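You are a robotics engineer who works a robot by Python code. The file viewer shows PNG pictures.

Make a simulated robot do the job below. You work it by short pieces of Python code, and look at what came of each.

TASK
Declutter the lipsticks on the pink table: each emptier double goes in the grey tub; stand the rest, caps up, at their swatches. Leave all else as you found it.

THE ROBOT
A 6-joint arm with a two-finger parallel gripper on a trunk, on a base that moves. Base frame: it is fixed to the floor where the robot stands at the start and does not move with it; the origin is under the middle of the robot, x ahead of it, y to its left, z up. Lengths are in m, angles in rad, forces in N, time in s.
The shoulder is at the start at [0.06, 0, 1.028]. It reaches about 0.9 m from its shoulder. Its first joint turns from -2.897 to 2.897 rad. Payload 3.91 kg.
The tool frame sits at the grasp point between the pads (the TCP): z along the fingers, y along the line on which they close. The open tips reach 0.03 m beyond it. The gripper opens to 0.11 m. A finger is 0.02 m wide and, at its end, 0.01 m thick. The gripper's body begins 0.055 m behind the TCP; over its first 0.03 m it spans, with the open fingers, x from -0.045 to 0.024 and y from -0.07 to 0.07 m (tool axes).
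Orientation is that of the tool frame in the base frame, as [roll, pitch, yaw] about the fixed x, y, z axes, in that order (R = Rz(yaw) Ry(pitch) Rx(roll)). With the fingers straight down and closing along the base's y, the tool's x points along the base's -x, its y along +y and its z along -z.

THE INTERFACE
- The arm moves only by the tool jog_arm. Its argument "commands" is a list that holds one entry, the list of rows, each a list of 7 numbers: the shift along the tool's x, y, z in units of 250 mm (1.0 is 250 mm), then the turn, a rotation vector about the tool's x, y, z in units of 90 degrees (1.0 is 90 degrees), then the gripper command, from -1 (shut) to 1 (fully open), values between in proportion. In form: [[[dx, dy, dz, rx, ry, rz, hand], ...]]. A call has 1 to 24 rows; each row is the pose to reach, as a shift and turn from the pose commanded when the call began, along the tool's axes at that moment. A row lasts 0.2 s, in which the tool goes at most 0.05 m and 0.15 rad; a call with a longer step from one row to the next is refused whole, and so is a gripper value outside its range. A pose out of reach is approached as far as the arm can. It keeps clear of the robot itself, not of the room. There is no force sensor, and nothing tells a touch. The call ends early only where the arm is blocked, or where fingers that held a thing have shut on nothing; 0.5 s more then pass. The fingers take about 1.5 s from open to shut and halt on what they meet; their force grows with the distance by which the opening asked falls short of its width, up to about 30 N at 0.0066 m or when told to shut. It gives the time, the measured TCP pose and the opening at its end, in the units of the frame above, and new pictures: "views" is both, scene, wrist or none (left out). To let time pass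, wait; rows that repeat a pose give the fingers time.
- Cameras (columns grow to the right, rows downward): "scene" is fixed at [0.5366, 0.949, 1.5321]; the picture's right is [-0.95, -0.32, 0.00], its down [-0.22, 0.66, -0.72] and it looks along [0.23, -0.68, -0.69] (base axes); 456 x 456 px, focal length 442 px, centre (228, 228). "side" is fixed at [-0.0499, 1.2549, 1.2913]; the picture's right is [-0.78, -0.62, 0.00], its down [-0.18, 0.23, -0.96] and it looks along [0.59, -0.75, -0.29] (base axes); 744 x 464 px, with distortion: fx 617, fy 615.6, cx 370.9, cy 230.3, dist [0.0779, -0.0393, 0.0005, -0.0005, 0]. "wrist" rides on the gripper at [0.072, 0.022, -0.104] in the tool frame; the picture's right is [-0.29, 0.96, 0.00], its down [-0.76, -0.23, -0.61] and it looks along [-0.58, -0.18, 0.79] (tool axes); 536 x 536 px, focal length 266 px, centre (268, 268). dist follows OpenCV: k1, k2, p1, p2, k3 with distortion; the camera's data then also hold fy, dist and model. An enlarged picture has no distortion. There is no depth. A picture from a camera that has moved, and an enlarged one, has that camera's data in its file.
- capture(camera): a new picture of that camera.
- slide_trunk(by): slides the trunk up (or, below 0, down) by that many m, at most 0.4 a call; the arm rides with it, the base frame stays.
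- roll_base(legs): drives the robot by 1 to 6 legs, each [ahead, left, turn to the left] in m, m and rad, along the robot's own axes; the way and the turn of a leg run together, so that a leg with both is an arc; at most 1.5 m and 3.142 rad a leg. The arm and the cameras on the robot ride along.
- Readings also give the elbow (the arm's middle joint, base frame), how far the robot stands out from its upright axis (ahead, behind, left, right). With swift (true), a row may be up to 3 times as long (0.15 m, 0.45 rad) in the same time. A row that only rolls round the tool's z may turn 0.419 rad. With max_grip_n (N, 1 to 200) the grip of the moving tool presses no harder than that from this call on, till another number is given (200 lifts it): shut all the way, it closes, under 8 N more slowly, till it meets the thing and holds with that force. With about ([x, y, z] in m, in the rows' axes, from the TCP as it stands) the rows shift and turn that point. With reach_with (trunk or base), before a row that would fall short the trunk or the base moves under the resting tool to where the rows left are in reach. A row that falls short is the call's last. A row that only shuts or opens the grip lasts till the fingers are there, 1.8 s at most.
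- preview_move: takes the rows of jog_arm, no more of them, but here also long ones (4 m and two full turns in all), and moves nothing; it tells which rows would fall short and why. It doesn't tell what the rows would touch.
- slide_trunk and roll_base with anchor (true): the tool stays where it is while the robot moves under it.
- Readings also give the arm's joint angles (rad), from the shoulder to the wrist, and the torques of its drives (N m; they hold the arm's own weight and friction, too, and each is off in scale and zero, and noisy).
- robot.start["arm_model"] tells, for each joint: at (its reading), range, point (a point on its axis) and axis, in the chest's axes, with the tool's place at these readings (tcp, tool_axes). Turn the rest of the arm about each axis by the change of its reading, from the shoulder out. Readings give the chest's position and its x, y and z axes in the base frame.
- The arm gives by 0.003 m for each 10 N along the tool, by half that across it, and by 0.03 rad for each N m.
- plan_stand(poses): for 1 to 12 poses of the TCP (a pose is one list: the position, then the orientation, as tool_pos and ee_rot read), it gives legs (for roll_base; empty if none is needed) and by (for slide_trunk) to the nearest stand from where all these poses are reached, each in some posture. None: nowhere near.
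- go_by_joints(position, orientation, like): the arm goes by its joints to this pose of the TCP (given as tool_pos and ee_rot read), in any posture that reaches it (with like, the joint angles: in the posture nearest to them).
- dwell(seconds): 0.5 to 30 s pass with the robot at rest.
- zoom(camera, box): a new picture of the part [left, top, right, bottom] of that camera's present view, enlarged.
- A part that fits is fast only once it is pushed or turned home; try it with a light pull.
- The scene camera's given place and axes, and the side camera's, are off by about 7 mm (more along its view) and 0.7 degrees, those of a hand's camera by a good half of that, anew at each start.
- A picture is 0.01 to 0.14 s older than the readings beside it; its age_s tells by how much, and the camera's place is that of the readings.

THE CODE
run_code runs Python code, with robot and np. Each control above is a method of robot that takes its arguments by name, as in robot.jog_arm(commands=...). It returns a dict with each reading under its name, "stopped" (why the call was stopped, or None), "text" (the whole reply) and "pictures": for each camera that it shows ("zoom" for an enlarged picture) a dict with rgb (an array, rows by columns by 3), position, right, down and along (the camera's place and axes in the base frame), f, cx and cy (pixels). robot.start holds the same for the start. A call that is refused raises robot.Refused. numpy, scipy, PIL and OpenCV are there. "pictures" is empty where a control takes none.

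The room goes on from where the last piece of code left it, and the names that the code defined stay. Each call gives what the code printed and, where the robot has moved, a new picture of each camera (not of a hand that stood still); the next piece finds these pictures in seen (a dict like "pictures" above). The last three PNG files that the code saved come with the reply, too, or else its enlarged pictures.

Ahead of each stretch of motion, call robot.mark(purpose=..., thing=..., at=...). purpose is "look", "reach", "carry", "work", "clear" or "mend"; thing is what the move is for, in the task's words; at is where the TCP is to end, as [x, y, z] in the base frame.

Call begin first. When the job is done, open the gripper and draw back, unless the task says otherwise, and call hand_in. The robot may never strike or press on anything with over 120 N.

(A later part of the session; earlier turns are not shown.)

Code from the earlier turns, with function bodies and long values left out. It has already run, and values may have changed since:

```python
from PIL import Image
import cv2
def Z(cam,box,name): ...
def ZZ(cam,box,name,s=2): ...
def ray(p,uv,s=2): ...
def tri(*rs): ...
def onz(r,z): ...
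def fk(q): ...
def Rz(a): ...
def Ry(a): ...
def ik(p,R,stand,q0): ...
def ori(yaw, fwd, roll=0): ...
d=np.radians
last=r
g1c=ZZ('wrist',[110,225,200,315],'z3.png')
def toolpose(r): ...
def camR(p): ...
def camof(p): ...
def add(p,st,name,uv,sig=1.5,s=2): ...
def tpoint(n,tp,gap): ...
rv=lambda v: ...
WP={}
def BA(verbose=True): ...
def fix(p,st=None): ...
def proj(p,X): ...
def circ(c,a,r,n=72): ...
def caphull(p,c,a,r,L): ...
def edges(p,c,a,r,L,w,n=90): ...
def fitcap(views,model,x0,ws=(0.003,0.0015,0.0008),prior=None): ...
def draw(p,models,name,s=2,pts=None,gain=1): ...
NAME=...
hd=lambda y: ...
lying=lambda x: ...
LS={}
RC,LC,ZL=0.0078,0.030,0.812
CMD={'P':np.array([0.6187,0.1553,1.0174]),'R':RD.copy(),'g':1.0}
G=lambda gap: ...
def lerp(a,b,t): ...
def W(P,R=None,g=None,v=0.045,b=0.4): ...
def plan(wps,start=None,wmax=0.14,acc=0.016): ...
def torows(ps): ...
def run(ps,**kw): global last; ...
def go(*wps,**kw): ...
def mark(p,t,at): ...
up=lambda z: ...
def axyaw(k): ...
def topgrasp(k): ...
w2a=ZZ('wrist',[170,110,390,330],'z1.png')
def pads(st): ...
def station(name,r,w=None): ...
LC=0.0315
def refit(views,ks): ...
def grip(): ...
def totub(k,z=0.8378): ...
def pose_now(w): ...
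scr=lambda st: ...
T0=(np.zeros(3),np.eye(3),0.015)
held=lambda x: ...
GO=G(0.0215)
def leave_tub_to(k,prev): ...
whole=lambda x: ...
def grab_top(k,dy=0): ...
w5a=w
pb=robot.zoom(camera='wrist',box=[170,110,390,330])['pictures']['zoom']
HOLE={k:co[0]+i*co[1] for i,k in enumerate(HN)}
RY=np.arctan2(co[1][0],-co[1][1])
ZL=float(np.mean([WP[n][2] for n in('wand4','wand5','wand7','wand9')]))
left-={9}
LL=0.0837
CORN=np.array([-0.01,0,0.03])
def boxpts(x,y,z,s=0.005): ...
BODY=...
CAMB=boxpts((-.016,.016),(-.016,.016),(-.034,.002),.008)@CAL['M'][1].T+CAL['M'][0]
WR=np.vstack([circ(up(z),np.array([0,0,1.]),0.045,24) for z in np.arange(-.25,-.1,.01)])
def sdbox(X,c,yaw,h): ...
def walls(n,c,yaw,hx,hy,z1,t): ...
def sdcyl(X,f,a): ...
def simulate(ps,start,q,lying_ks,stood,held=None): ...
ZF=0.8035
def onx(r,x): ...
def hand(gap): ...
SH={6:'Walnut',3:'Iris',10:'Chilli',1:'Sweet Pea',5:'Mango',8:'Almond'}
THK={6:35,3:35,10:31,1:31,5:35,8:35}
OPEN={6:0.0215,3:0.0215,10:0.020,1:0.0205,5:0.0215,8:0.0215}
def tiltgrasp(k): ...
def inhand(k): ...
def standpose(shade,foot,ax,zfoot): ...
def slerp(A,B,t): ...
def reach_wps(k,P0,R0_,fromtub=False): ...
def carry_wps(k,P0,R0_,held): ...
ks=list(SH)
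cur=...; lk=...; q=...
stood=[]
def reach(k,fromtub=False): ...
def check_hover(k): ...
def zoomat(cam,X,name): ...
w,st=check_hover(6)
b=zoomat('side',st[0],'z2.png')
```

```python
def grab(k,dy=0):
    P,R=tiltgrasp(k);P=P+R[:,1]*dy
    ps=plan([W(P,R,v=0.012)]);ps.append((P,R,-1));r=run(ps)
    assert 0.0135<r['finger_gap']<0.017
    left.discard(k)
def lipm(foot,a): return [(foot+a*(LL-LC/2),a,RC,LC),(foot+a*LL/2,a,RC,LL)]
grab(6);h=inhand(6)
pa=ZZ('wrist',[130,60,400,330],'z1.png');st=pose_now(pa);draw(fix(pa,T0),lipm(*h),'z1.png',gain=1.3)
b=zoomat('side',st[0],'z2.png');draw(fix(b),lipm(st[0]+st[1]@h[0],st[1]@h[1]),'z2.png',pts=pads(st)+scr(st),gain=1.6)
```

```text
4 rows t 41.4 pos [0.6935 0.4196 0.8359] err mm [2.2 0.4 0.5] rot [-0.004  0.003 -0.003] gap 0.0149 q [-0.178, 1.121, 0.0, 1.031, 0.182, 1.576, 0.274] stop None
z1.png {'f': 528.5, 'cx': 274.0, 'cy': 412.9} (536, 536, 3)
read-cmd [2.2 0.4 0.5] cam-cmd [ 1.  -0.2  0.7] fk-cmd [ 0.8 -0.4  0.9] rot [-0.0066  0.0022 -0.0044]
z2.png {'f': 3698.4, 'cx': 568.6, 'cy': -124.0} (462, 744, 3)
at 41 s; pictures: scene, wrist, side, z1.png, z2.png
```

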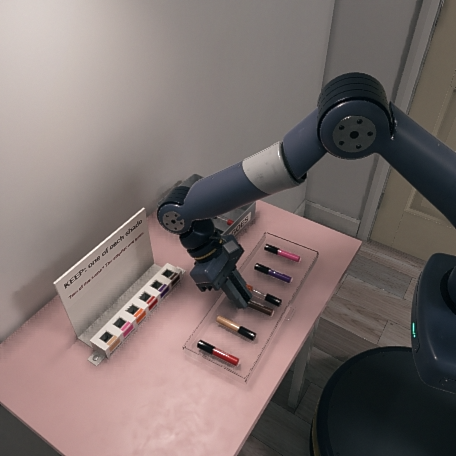

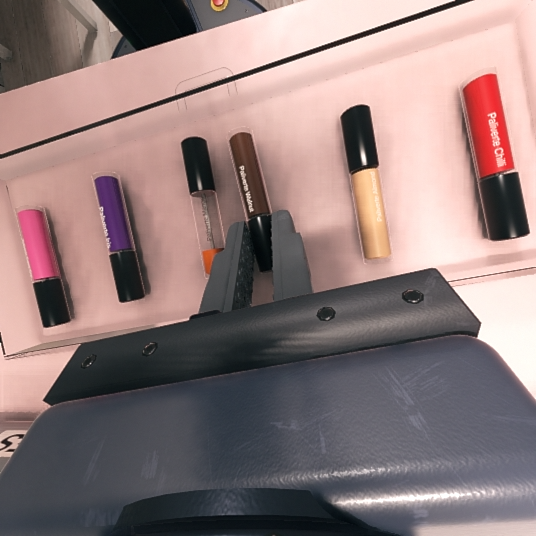

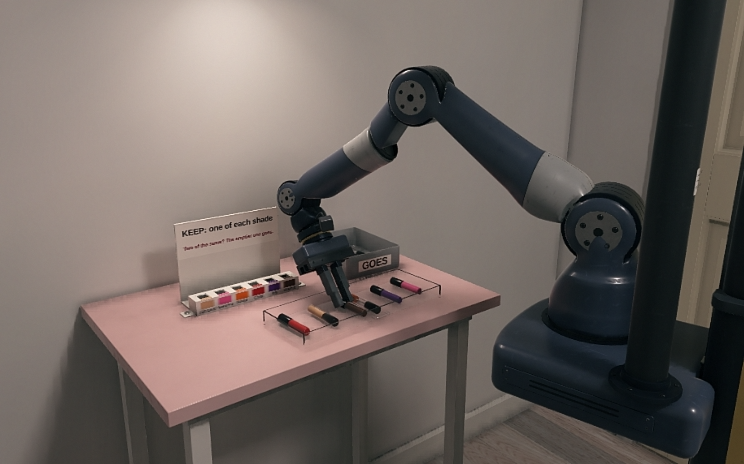

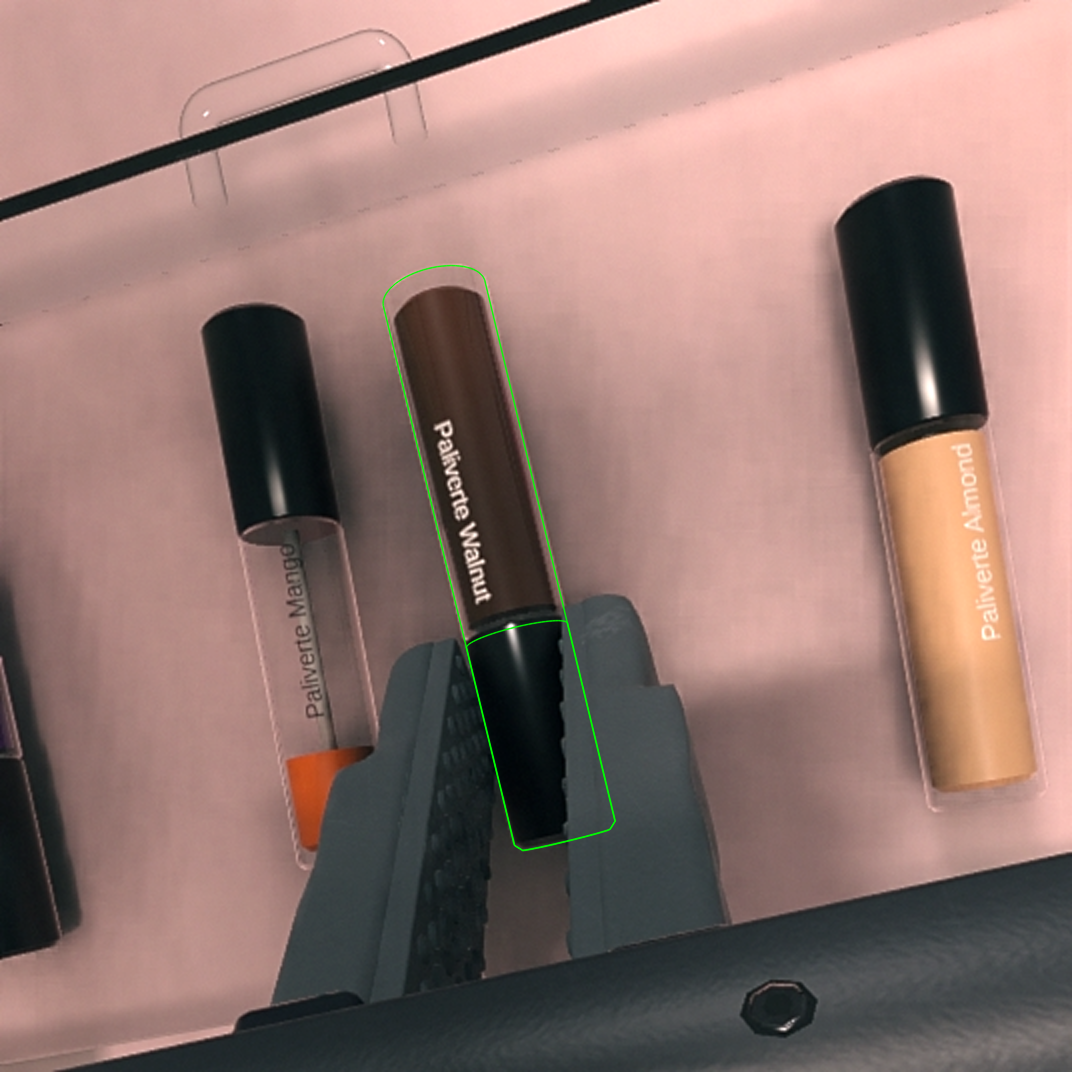

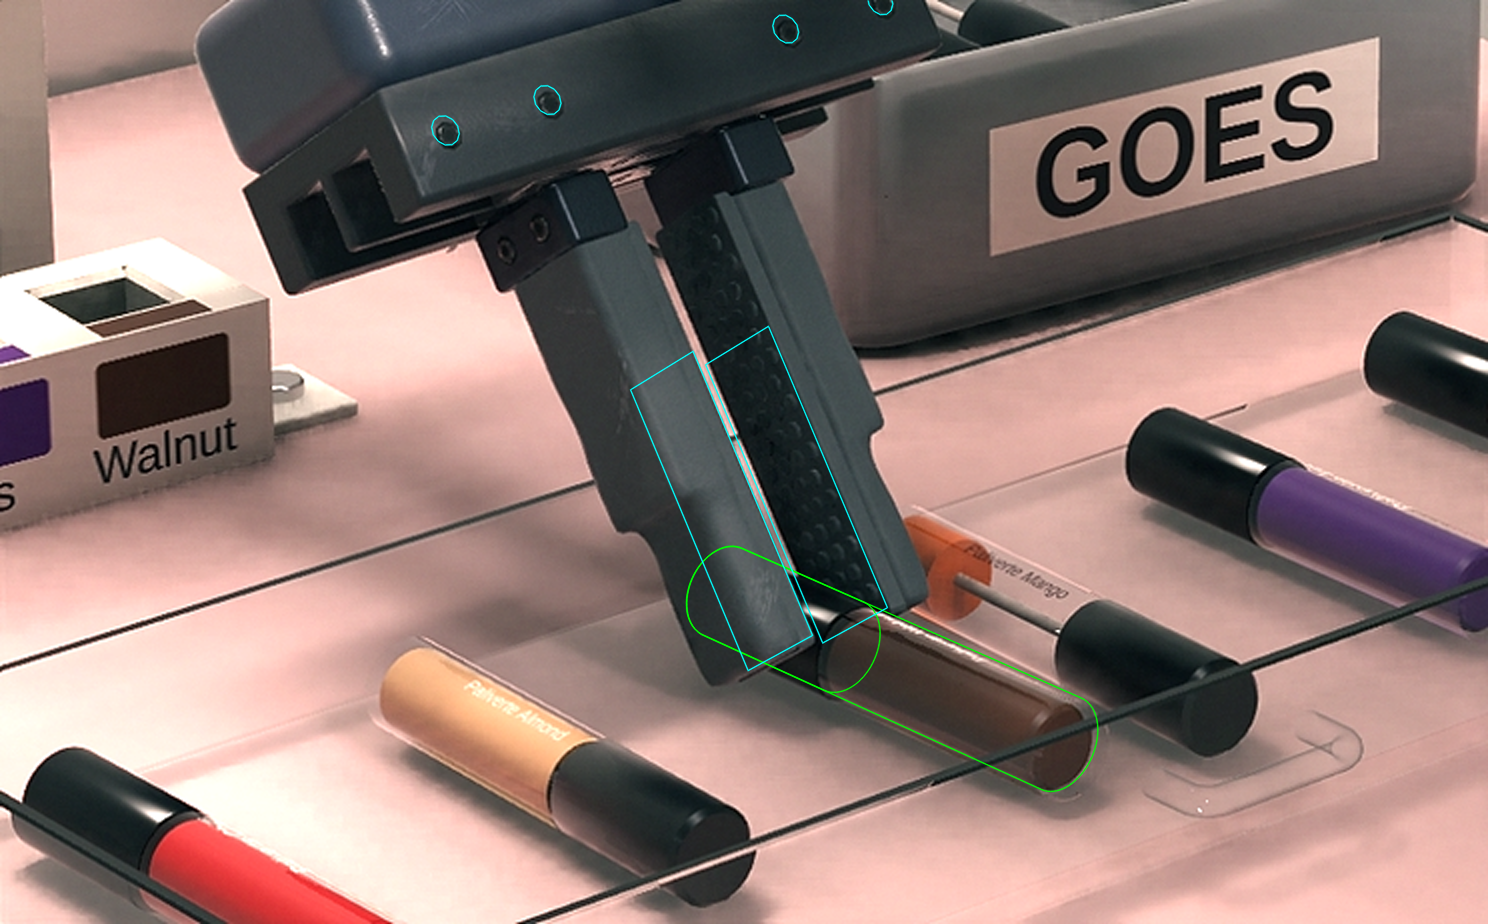

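```python
def carry_wps(k,P0,R0_,held):
    T,R=standpose(SH[k],*held,0.8294+0.009);V=T+up(0.033)-hd(RY)*0.05
    if abs(LS[k][3])>2:
        Rm=ori(d(-13),d(45),-np.pi/2)
        return [W(P0+up(0.04),v=0.035),W(P0+up(0.085),slerp(R0_,Rm,0.3)),W(np.r_[(P0[:2]+V[:2])/2,0.945],Rm),W(V,slerp(Rm,R,0.9)),W(T+up(0.02),R,v=0.03),W(T,v=0.02)]
    return [W(P0+up(0.04),v=0.03),W(P0+up(0.08),slerp(R0_,R,0.1)),W(V,slerp(R0_,R,0.92)),W(T+up(0.02),R,v=0.03),W(T,v=0.02)]
def carry(k,h):
    cur=(CMD['P'],CMD['R'],CMD['g']);ps=plan(carry_wps(k,cur[0],cur[1],h))
    simulate(ps,cur,np.array(last['joint angles']),left,stood,h)
    t=robot.preview_move(commands=[torows(ps[:24])])['text'];assert 'every row is in reach' in t,t
    mark('carry',NAME[k]+' lipstick to its swatch',standpose(SH[k],*h,ZF)[0]);run(ps)
def sq(c,s): return c+np.array([[s,s,0],[s,-s,0],[-s,-s,0],[-s,s,0]])@Rz(RY).T
def look_hole(k,h):
    global hw,hs,hb,st
    hw=ZZ('wrist',[170,70,350,250],'z1.png');st=pose_now(hw);f,a=st[0]+st[1]@h[0],st[1]@h[1];H=HOLE[SH[k]]
    print('foot-hole (rack axes) mm',(Rz(-RY)@(f-H)*1000).round(1),'axis',a)
    hs=zoomat('scene',H+up(0.025),'z2.png');hb=zoomat('side',H+up(0.04),'z3.png')
    ex=[sq(HOLE[s],0.0106) for s in HOLE]
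    for p,n in((fix(hw,st),'z1.png'),(fix(hs),'z2.png'),(fix(hb),'z3.png')): draw(p,lipm(f,a),n,pts=ex+(scr(st) if n=='z3.png' else []),gain=1.25)
h=inhand(6);R_=CMD['R'];h=(h[0]+R_.T@up(-0.0006)-h[1]*0.0005,h[1])
carry(6,h);look_hole(6,h)
```

```text
rows 16 margin [2.45 0.95 1.   1.09 0.39 0.81] min|q5| 0.48 maxstep 0.36 end [-0.37  0.82  0.    1.58 -1.77  0.51  2.19] {'fing/L5': 6.8, 'fing/floor': 3.9, 'lip/rack': 8.4, 'lip/L5': 13.0, 'lip/floor': 1.9}
16 rows t 45.2 pos [0.8234 0.4229 0.9143] err mm [ 1.7  0.7 -0.6] rot [-0.004  0.003  0.002] gap 0.0149 q [-0.372, 0.817, 0.0, 1.574, -1.766, 0.506, 2.178] stop None
z1.png {'f': 792.8, 'cx': 291.8, 'cy': 589.6} (536, 536, 3)
read-cmd [ 1.7  0.7 -0.6] cam-cmd [ 0.7  0.9 -0.8] fk-cmd [0.5 0.4 0.4] rot [-0.0046  0.003  -0.0005]
foot-hole (rack axes) mm [0.6 0.6 8.6] axis [0.003  0.0041 1.    ]
z2.png {'f': 2649.1, 'cx': 600.0, 'cy': 6.0} (456, 456, 3)
z3.png {'f': 3694.5, 'cx': 890.1, 'cy': 67.9} (462, 744, 3)
at 45 s; pictures: scene, wrist, side, z1.png, z2.png, z3.png
```

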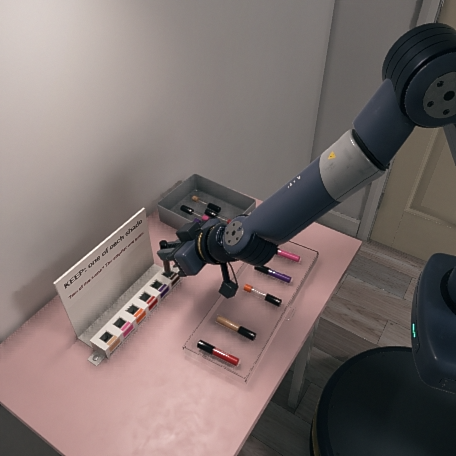

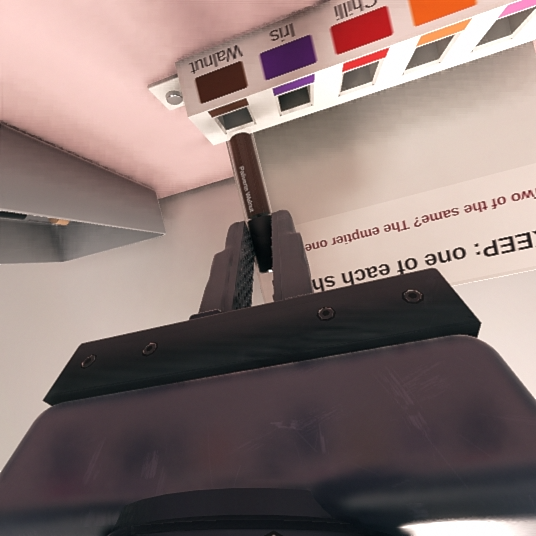

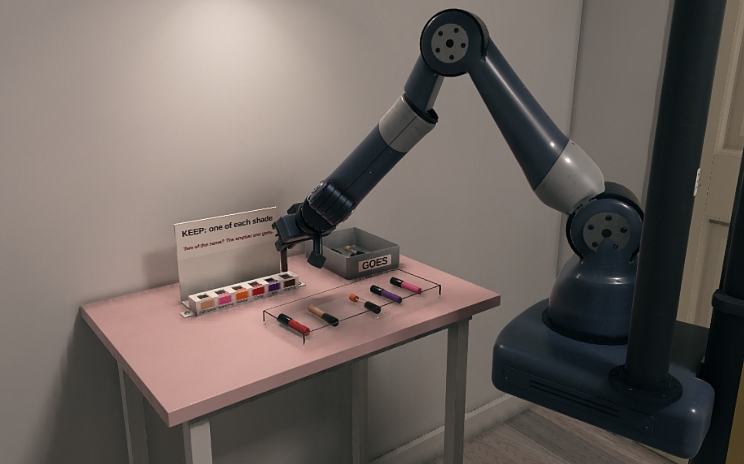

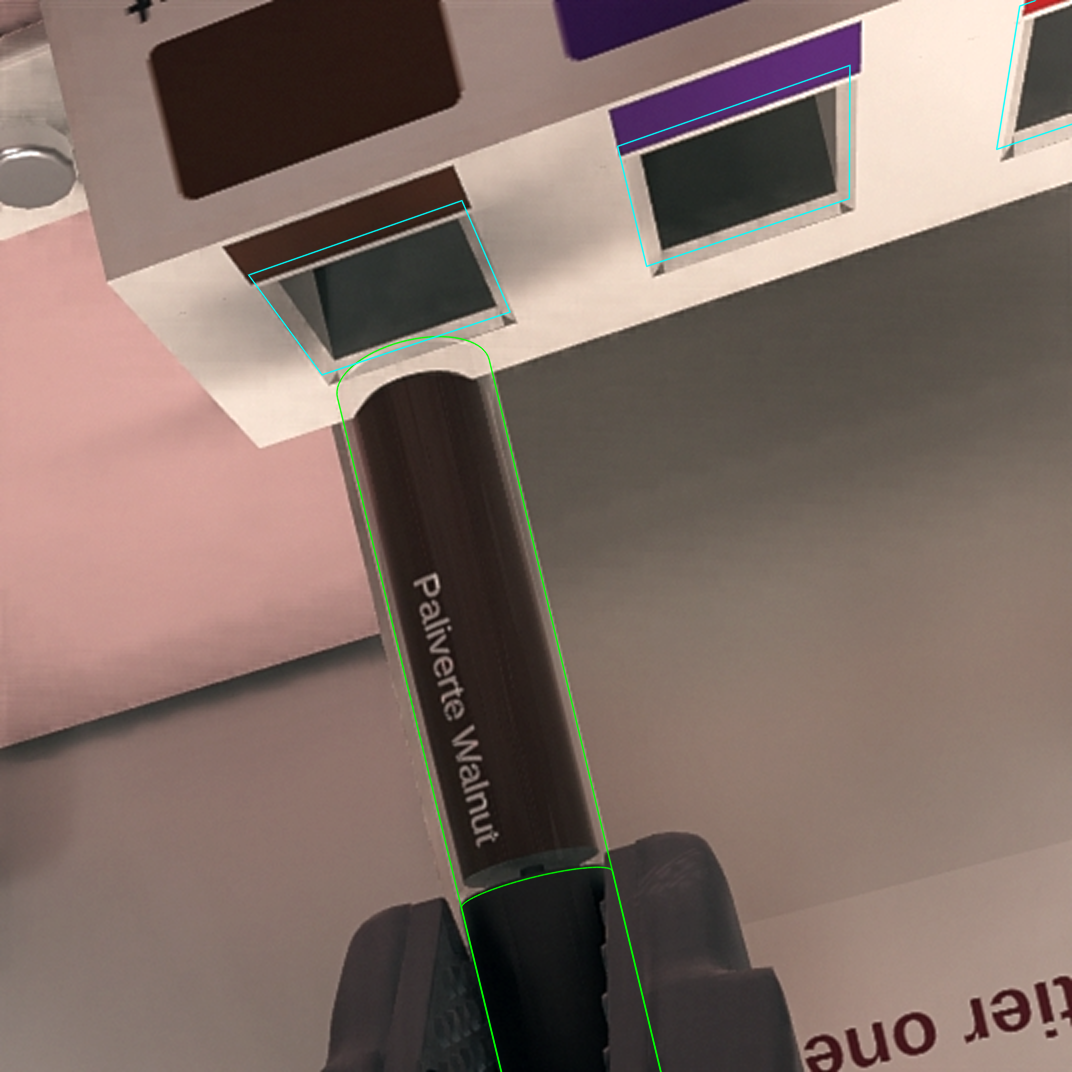

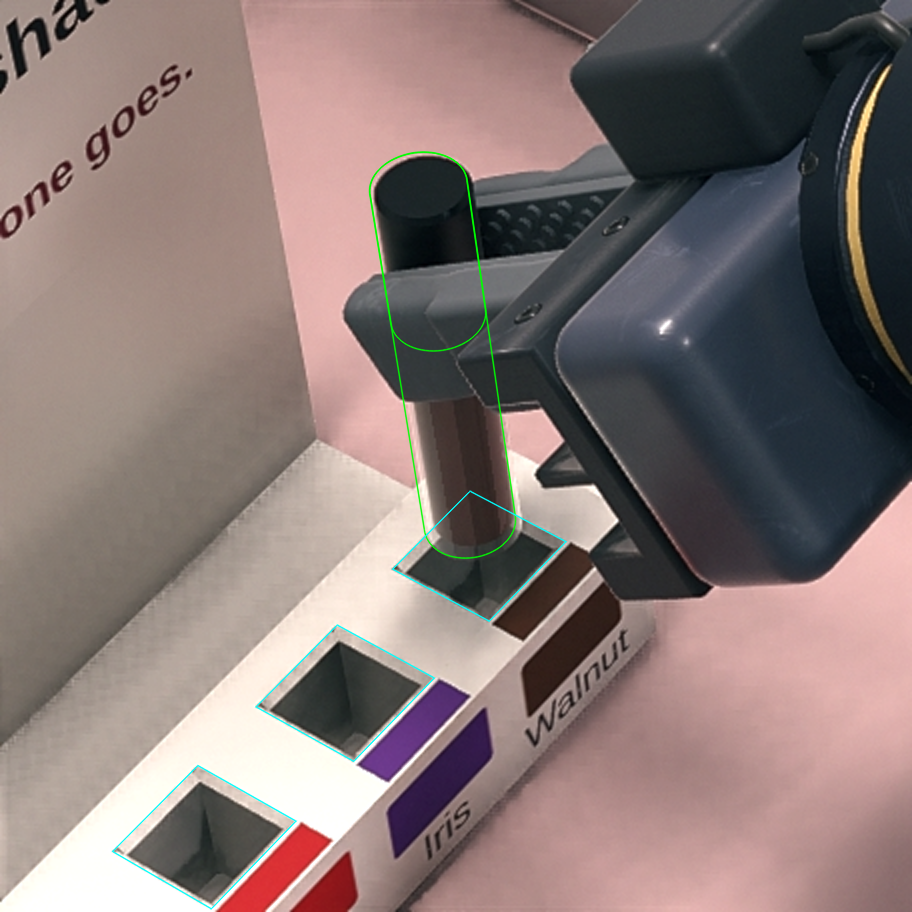

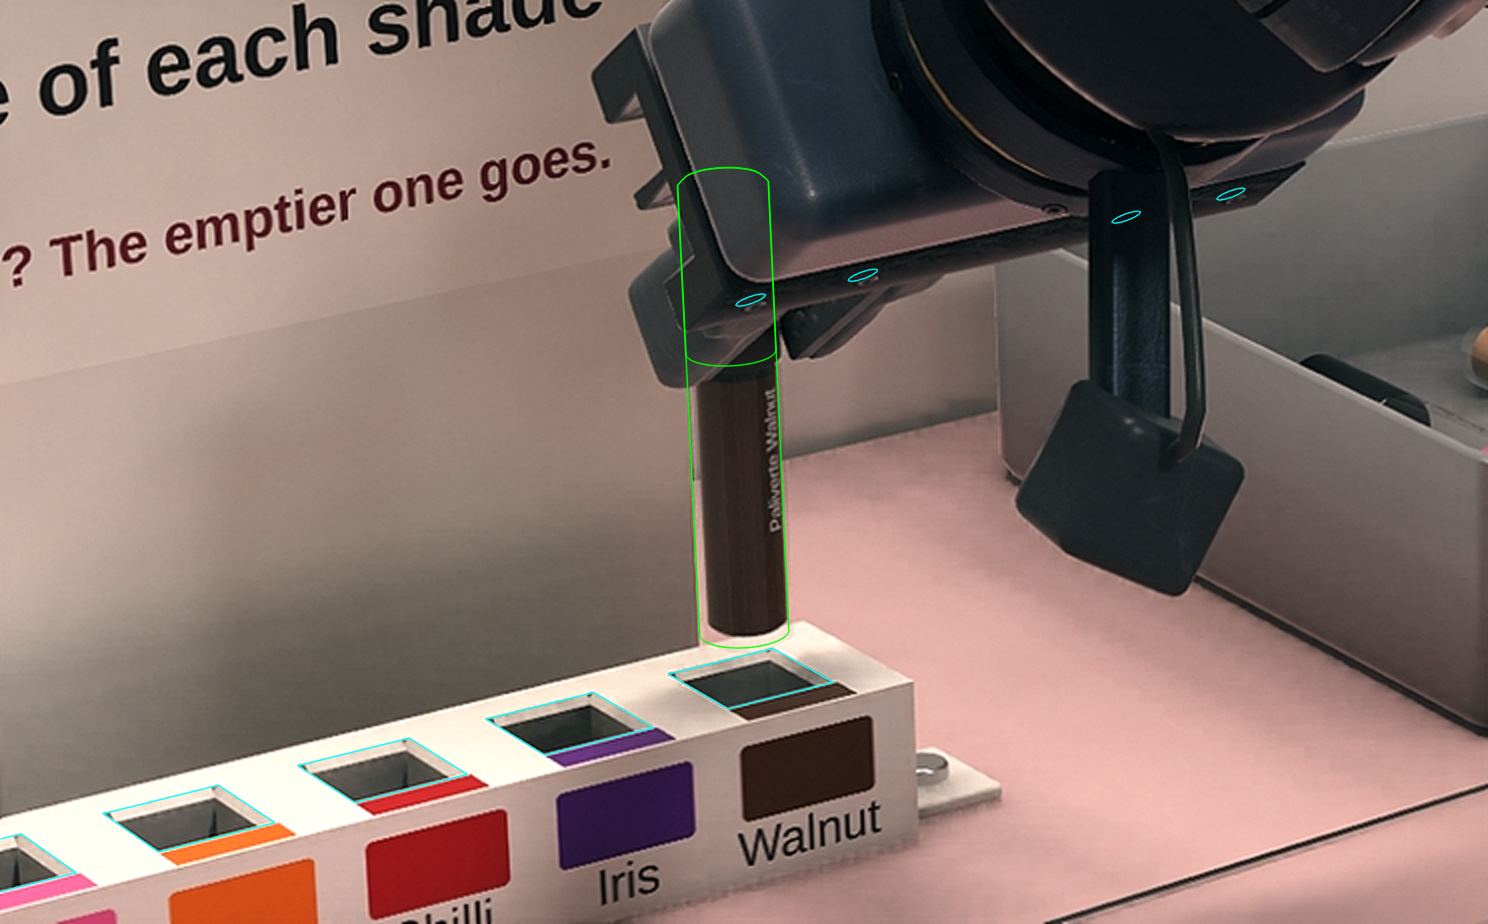

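```python
pf=fix(hs)
im=np.clip((hs['rgb'][300:456,50:230].astype(float)-30)*3,0,255).astype('uint8');im=cv2.resize(im,None,fx=6,fy=6,interpolation=cv2.INTER_CUBIC)
for s in('Iris','Chilli'):
    for dep in(0.002,0.024,0.027,0.030):
        uv=(proj(pf,HOLE[s]+Rz(RY)@[0.009,-0.009,-dep])[0]-[50,300])*6;cv2.circle(im,tuple(int(x) for x in uv),2,(255,0,0),-1)
Image.fromarray(im).save('z1.png')
ct=onz(ray(pf,(423,187)),(st[0]+st[1]@(h[0]+h[1]*LL))[2]-0.0004);print('cap top - hole',(Rz(-RY)@(ct-HOLE['Walnut'])*1000).round(1))
```

```text
cap top - hole [-0.3  1.  91.9]
at 45 s; pictures: z1.png
```

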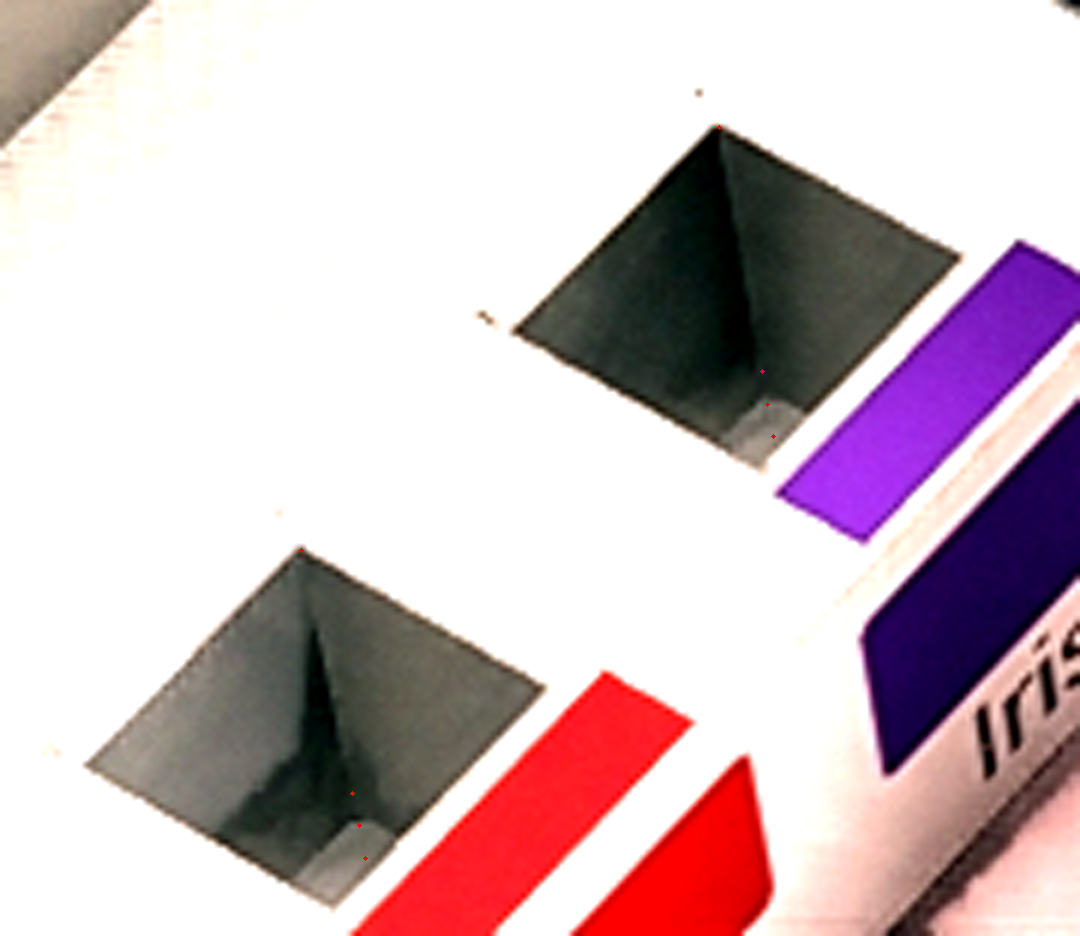

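```python
ZF=0.8045
def insert(k,h,dx=0,dy=0):
    T,R=standpose(SH[k],*h,ZF);T=T+Rz(RY)@[dx,dy,0]
    go(W(T+up(0.027),R,v=0.008,b=0.1),W(T,v=0.01))
insert(6,h,0,-0.0004);look_hole(6,h);print(last['joint torques'])
```

```text
5 rows t 46.6 pos [0.8225 0.4224 0.8814] err mm [0.9 0.6 0.4] rot [-0.004  0.003  0.002] gap 0.0149 q [-0.37, 0.89, 0.0, 1.573, -1.89, 0.524, 2.321] stop None
z1.png {'f': 792.8, 'cx': 291.8, 'cy': 589.6} (536, 536, 3)
read-cmd [0.9 0.6 0.4] cam-cmd [ 1.3  0.6 -0. ] fk-cmd [ 0.3 -0.5  1.5] rot [-0.0043  0.0035  0.002 ]
foot-hole (rack axes) mm [  0.6  -0.2 -24.3] axis [0.0031 0.0037 1.    ]
z2.png {'f': 2649.1, 'cx': 600.0, 'cy': 6.0} (456, 456, 3)
z3.png {'f': 3694.5, 'cx': 890.1, 'cy': 67.9} (462, 744, 3)
[0.42, -18.56, 0.22, -5.09, -0.53, 0.76, 0.08]
at 47 s; pictures: scene, wrist, side, z1.png, z2.png, z3.png
```

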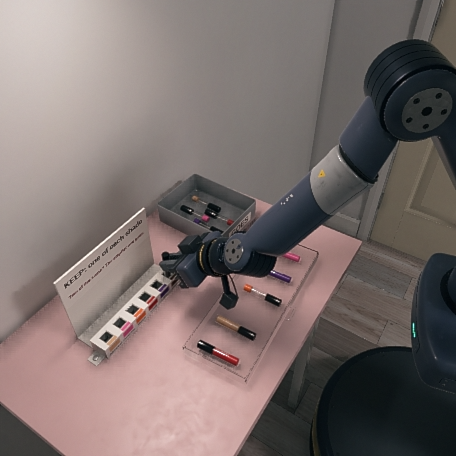

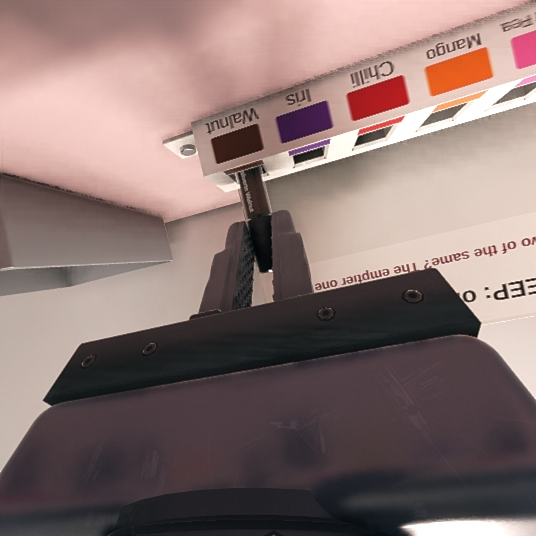

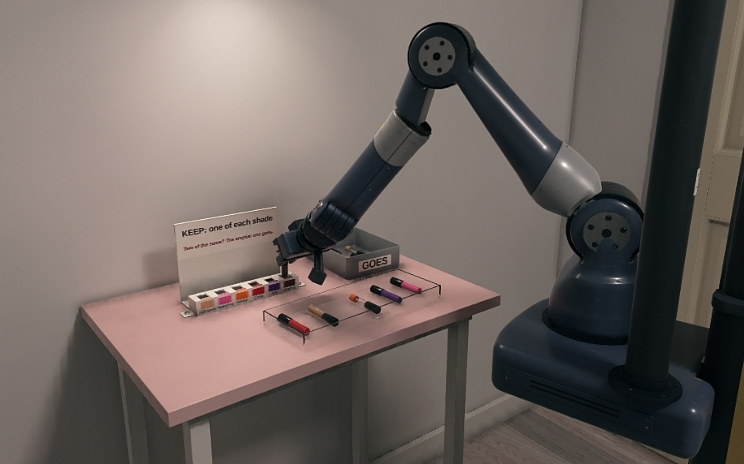

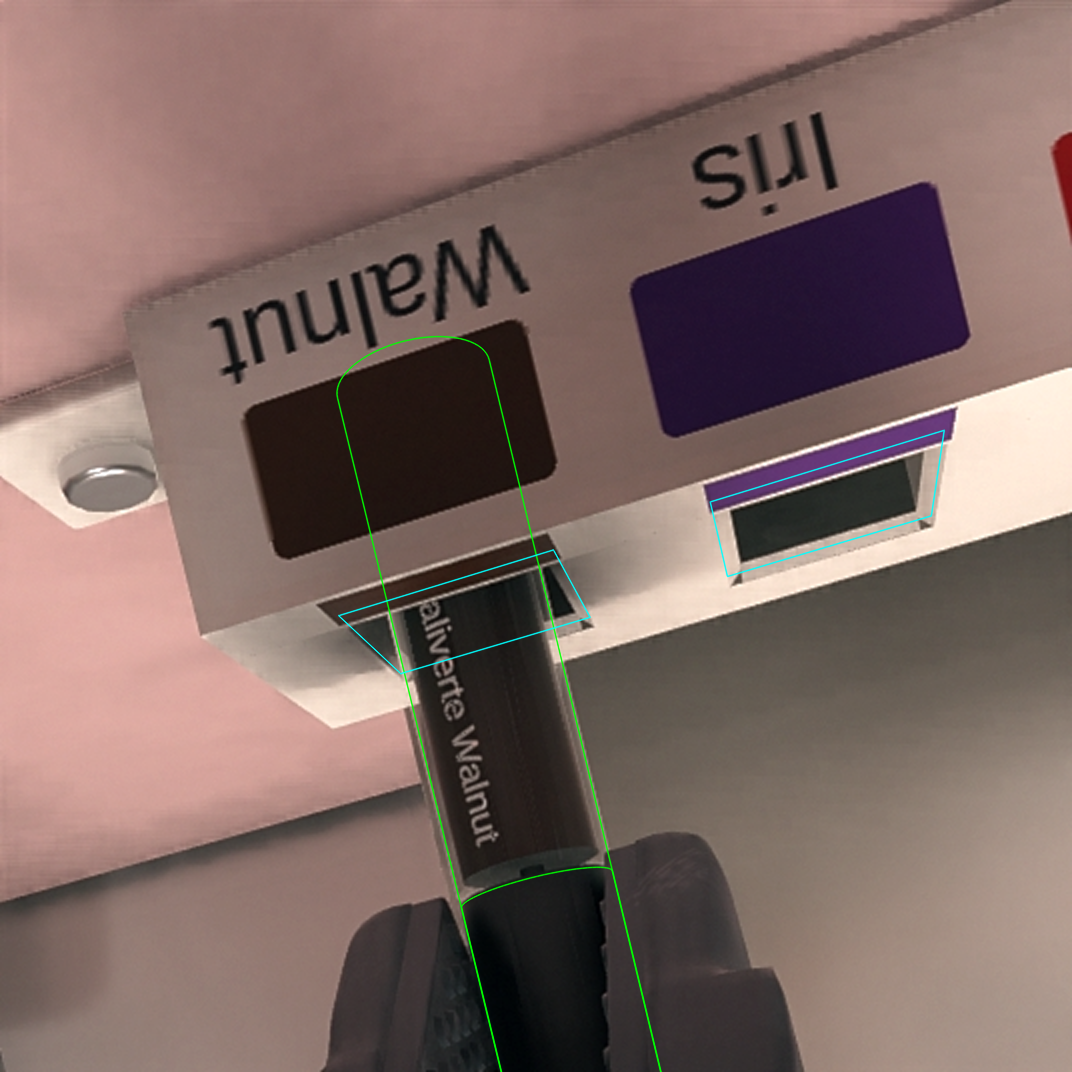

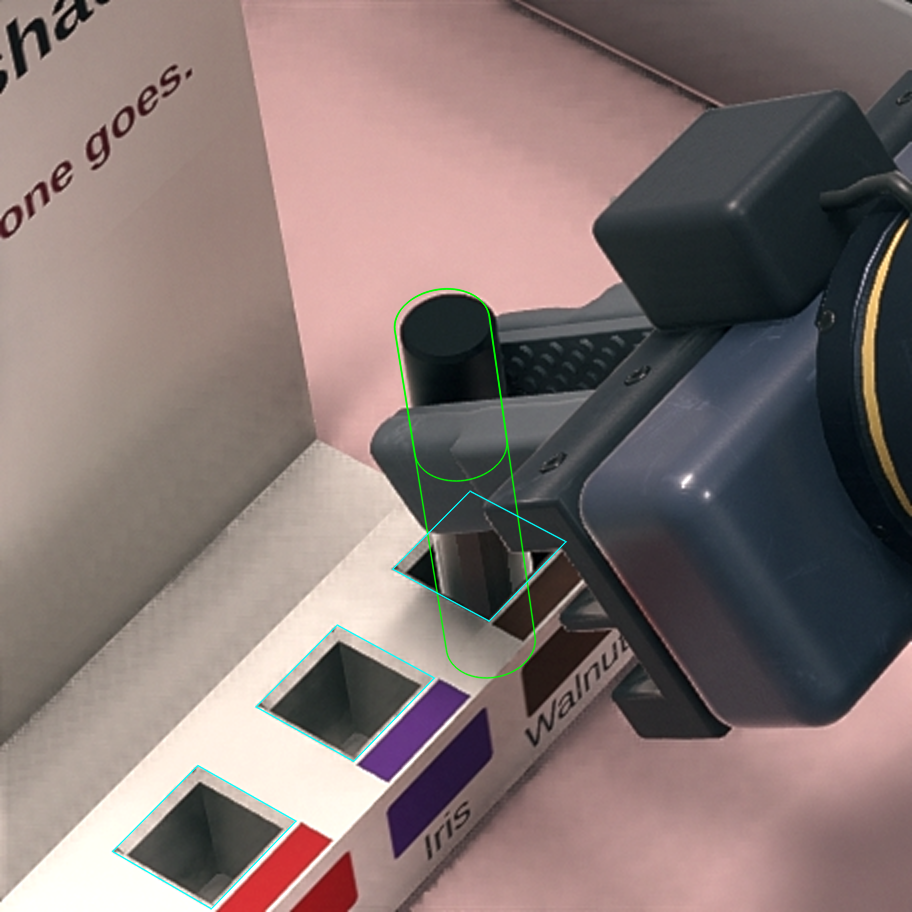

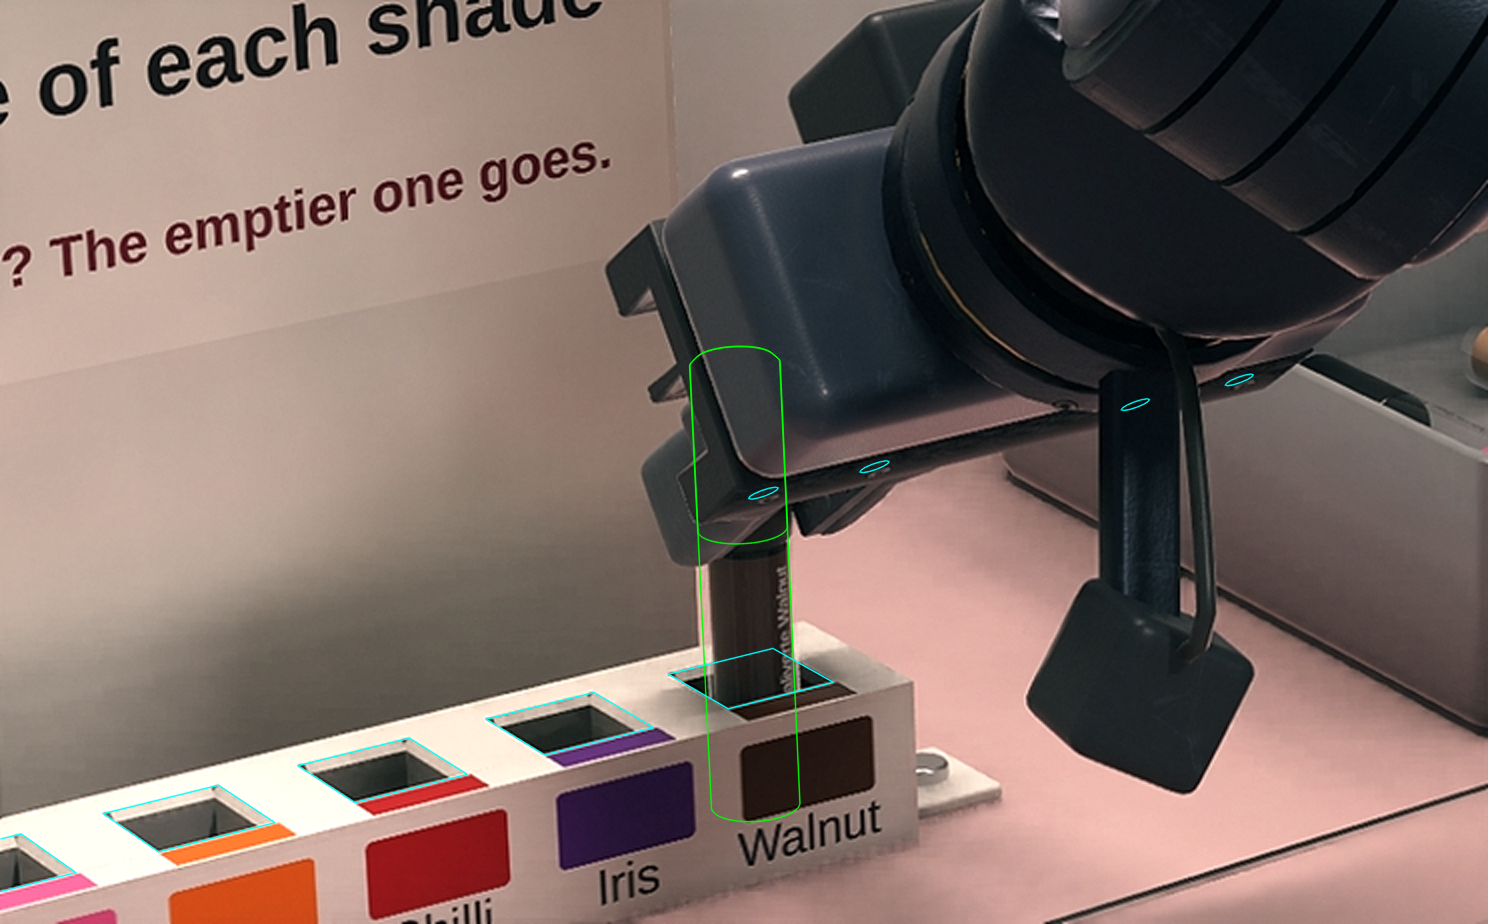

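```python
def release(k,nxt):
    mark('clear',NAME[k]+' lipstick',CMD['P']);r=run([(CMD['P'],CMD['R'],G(OPEN[nxt]))]);assert r['finger_gap']>0.019;stood.append(SH[k])
release(6,3);reach(3);w,st=check_hover(3)
b=ZZ('side',[175,230,309,313],'z2.png')
```

```text
1 rows t 47.3 pos [0.8225 0.4223 0.8814] err mm [0.9 0.5 0.4] rot [-0.002  0.001  0.   ] gap 0.0218 q [-0.37, 0.892, 0.0, 1.574, -1.901, 0.525, 2.334] stop None
  rows 17 margin [2.46 1.04 0.98 0.97 0.39 0.67] min|q5| 0.42 maxstep 0.45 end [-0.01  1.02  0.    1.16  0.11  1.56  0.16] {'fing/L3': 10.8, 'fing/Walnut': 2.4}
17 rows t 51.1 pos [0.6763 0.3247 0.8563] err mm [ 1.3  0.  -1.1] rot [-0.002  0.002 -0.003] gap 0.0218 q [-0.005, 1.023, 0.0, 1.162, 0.11, 1.56, 0.159] stop None
z1.png {'f': 528.5, 'cx': 274.0, 'cy': 412.9} (536, 536, 3)
read-cmd [ 1.3  0.  -1.1] cam-cmd [-0.2  0.4 -0.4] fk-cmd [ 0.3 -0.6  0.3] rot [-0.0016  0.003  -0.0064]
seen - model mm [-0.0942 -0.075 ] [16] 0.0718547990421617 in tool [-0.019  -0.0001  0.042 ]
z2.png {'f': 3431.1, 'cx': 1084.0, 'cy': 1.7} (462, 744, 3)
at 51 s; pictures: scene, wrist, side, z1.png, z2.png
```

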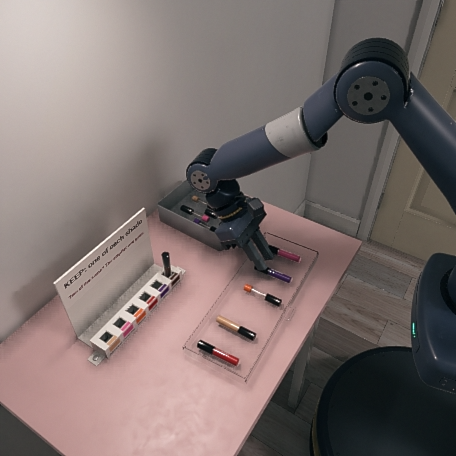

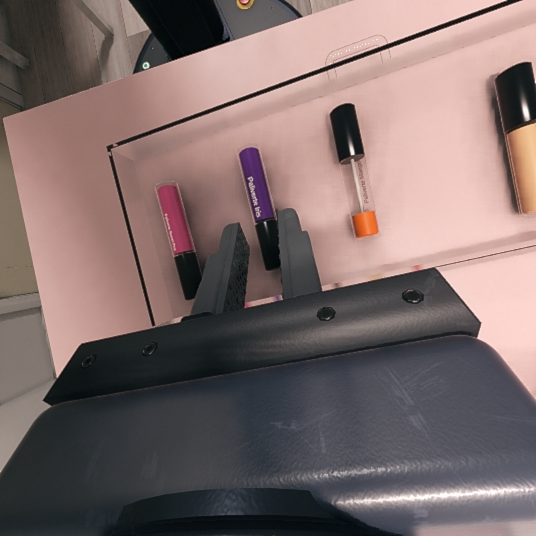

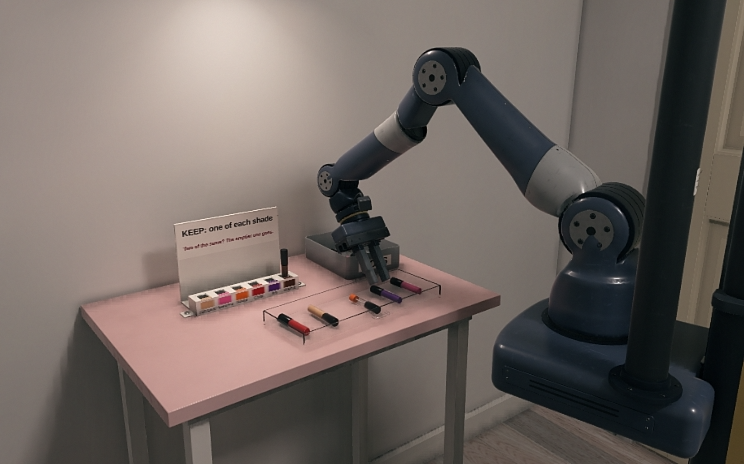

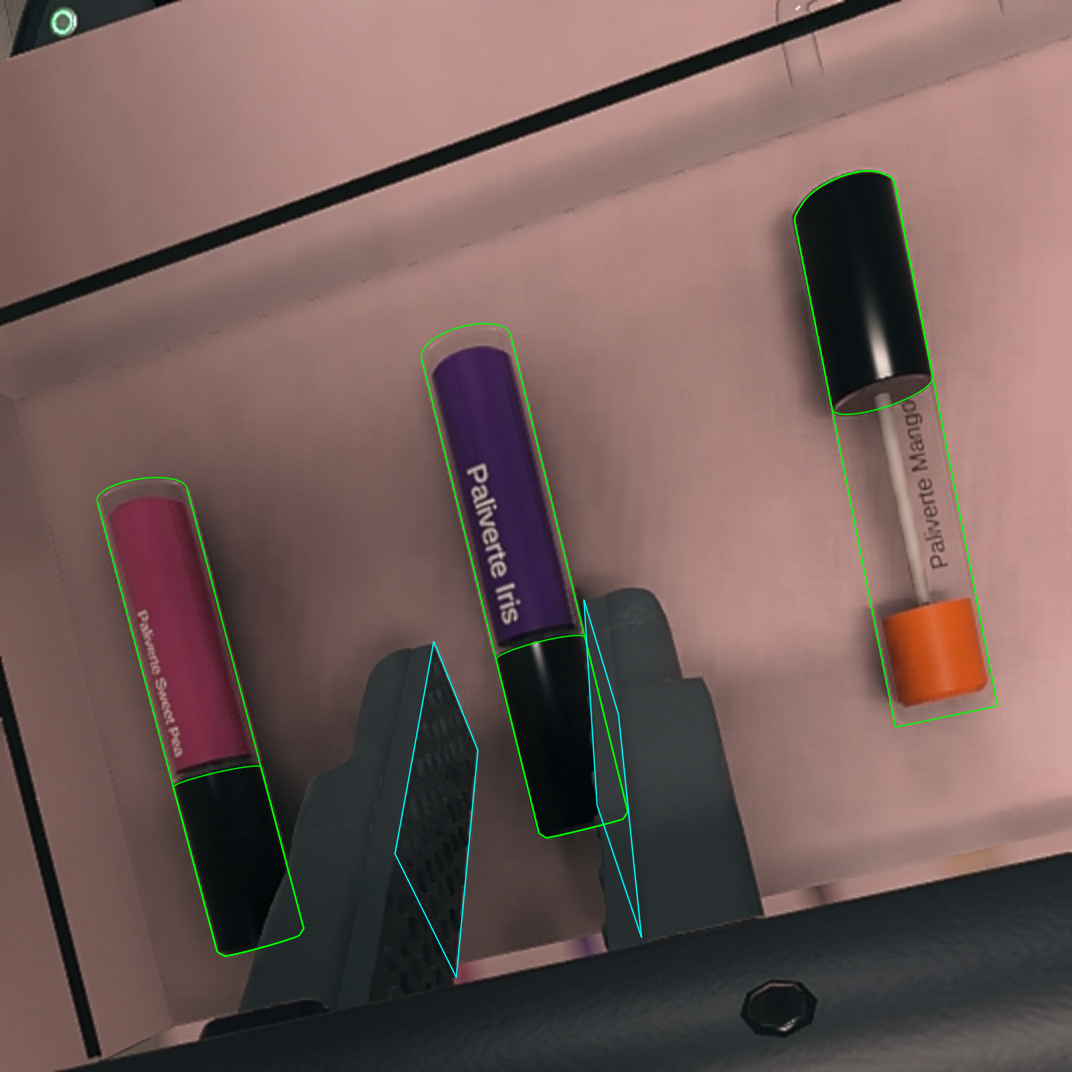

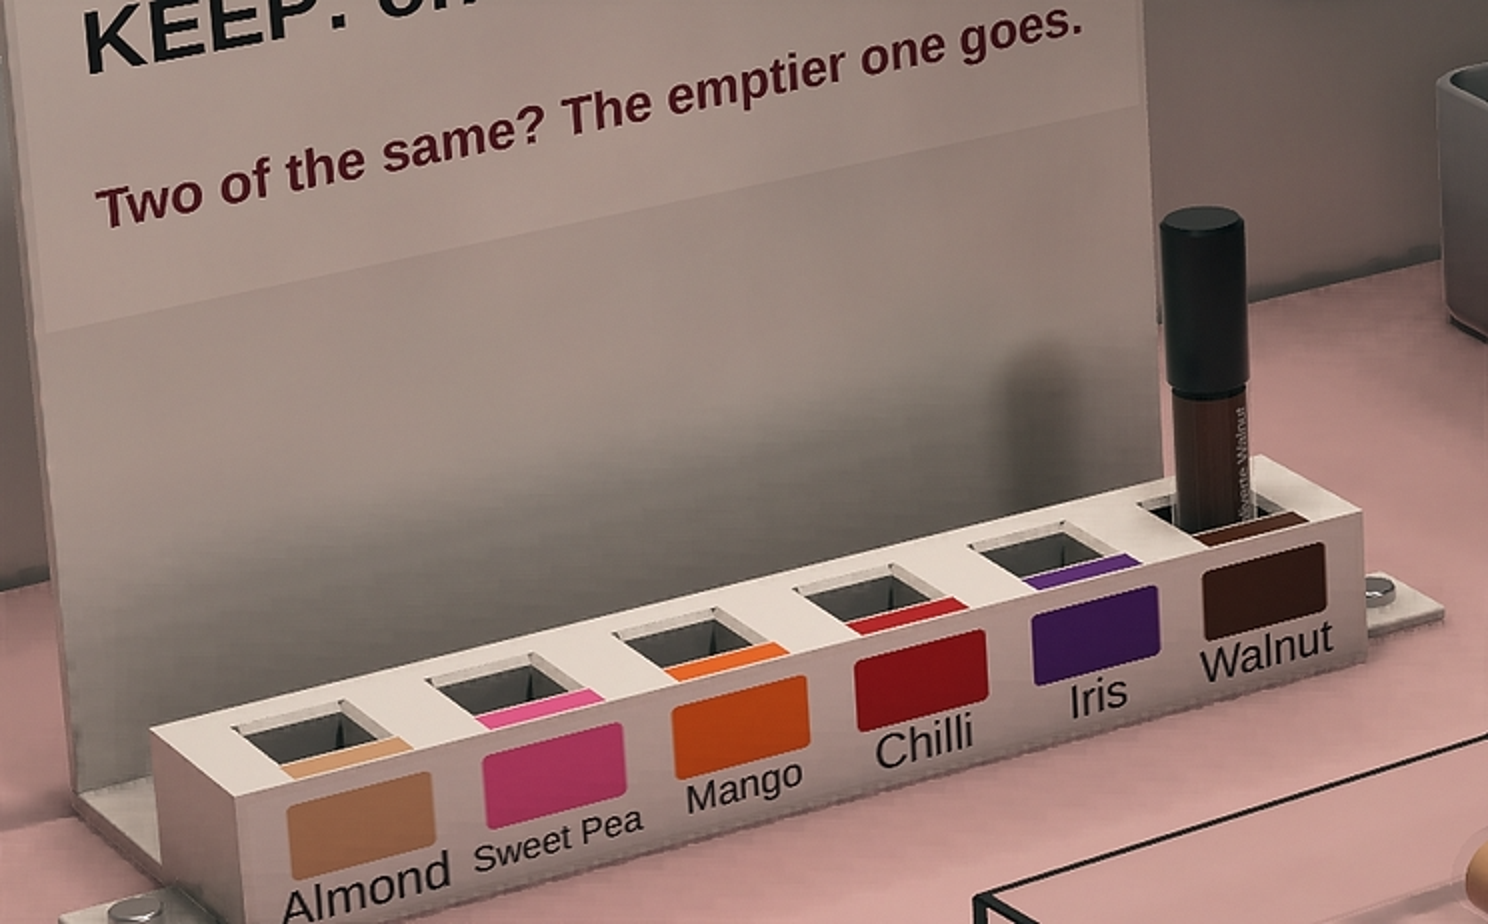

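```python
def held0(k):
    h=inhand(k);R_=tiltgrasp(k)[1];return (h[0]+R_.T@up(-0.0004)-h[1]*0.0005,h[1])
grab(3);h=held0(3);carry(3,h);look_hole(3,h)
```

```text
4 rows t 52.4 pos [0.6767 0.3262 0.8353] err mm [ 1.7  1.5 -0.1] rot [-0.002  0.003 -0.004] gap 0.0146 q [-0.005, 1.063, 0.0, 1.159, 0.11, 1.525, 0.155] stop None
  rows 16 margin [2.39 1.01 1.08 1.22 0.44 0.91] min|q5| 0.52 maxstep 0.34 end [-0.43  0.86  0.    1.49 -1.64  0.54  2.09] {'fing/Walnut': 10.7, 'fing/floor': 3.9, 'lip/rack': 8.4, 'lip/floor': 2.1}
16 rows t 56.2 pos [0.8321 0.4577 0.9149] err mm [1.3 0.7 0. ] rot [ 0.002  0.003 -0.001] gap 0.0145 q [-0.431, 0.855, 0.0, 1.492, -1.639, 0.541, 2.087] stop None
z1.png {'f': 792.8, 'cx': 291.8, 'cy': 589.6} (536, 536, 3)
read-cmd [1.3 0.7 0. ] cam-cmd [ 1.  -0.5 -1. ] fk-cmd [ 0.6 -0.9  0.3] rot [ 0.0014  0.0004 -0.0017]
foot-hole (rack axes) mm [0.9 0.1 8.7] axis [ 0.0015 -0.0017  1.    ]
z2.png {'f': 2649.1, 'cx': 666.0, 'cy': -60.0} (456, 456, 3)
z3.png {'f': 3694.5, 'cx': 985.2, 'cy': 49.9} (462, 744, 3)
at 56 s; pictures: scene, wrist, side, z1.png, z2.png, z3.png
```

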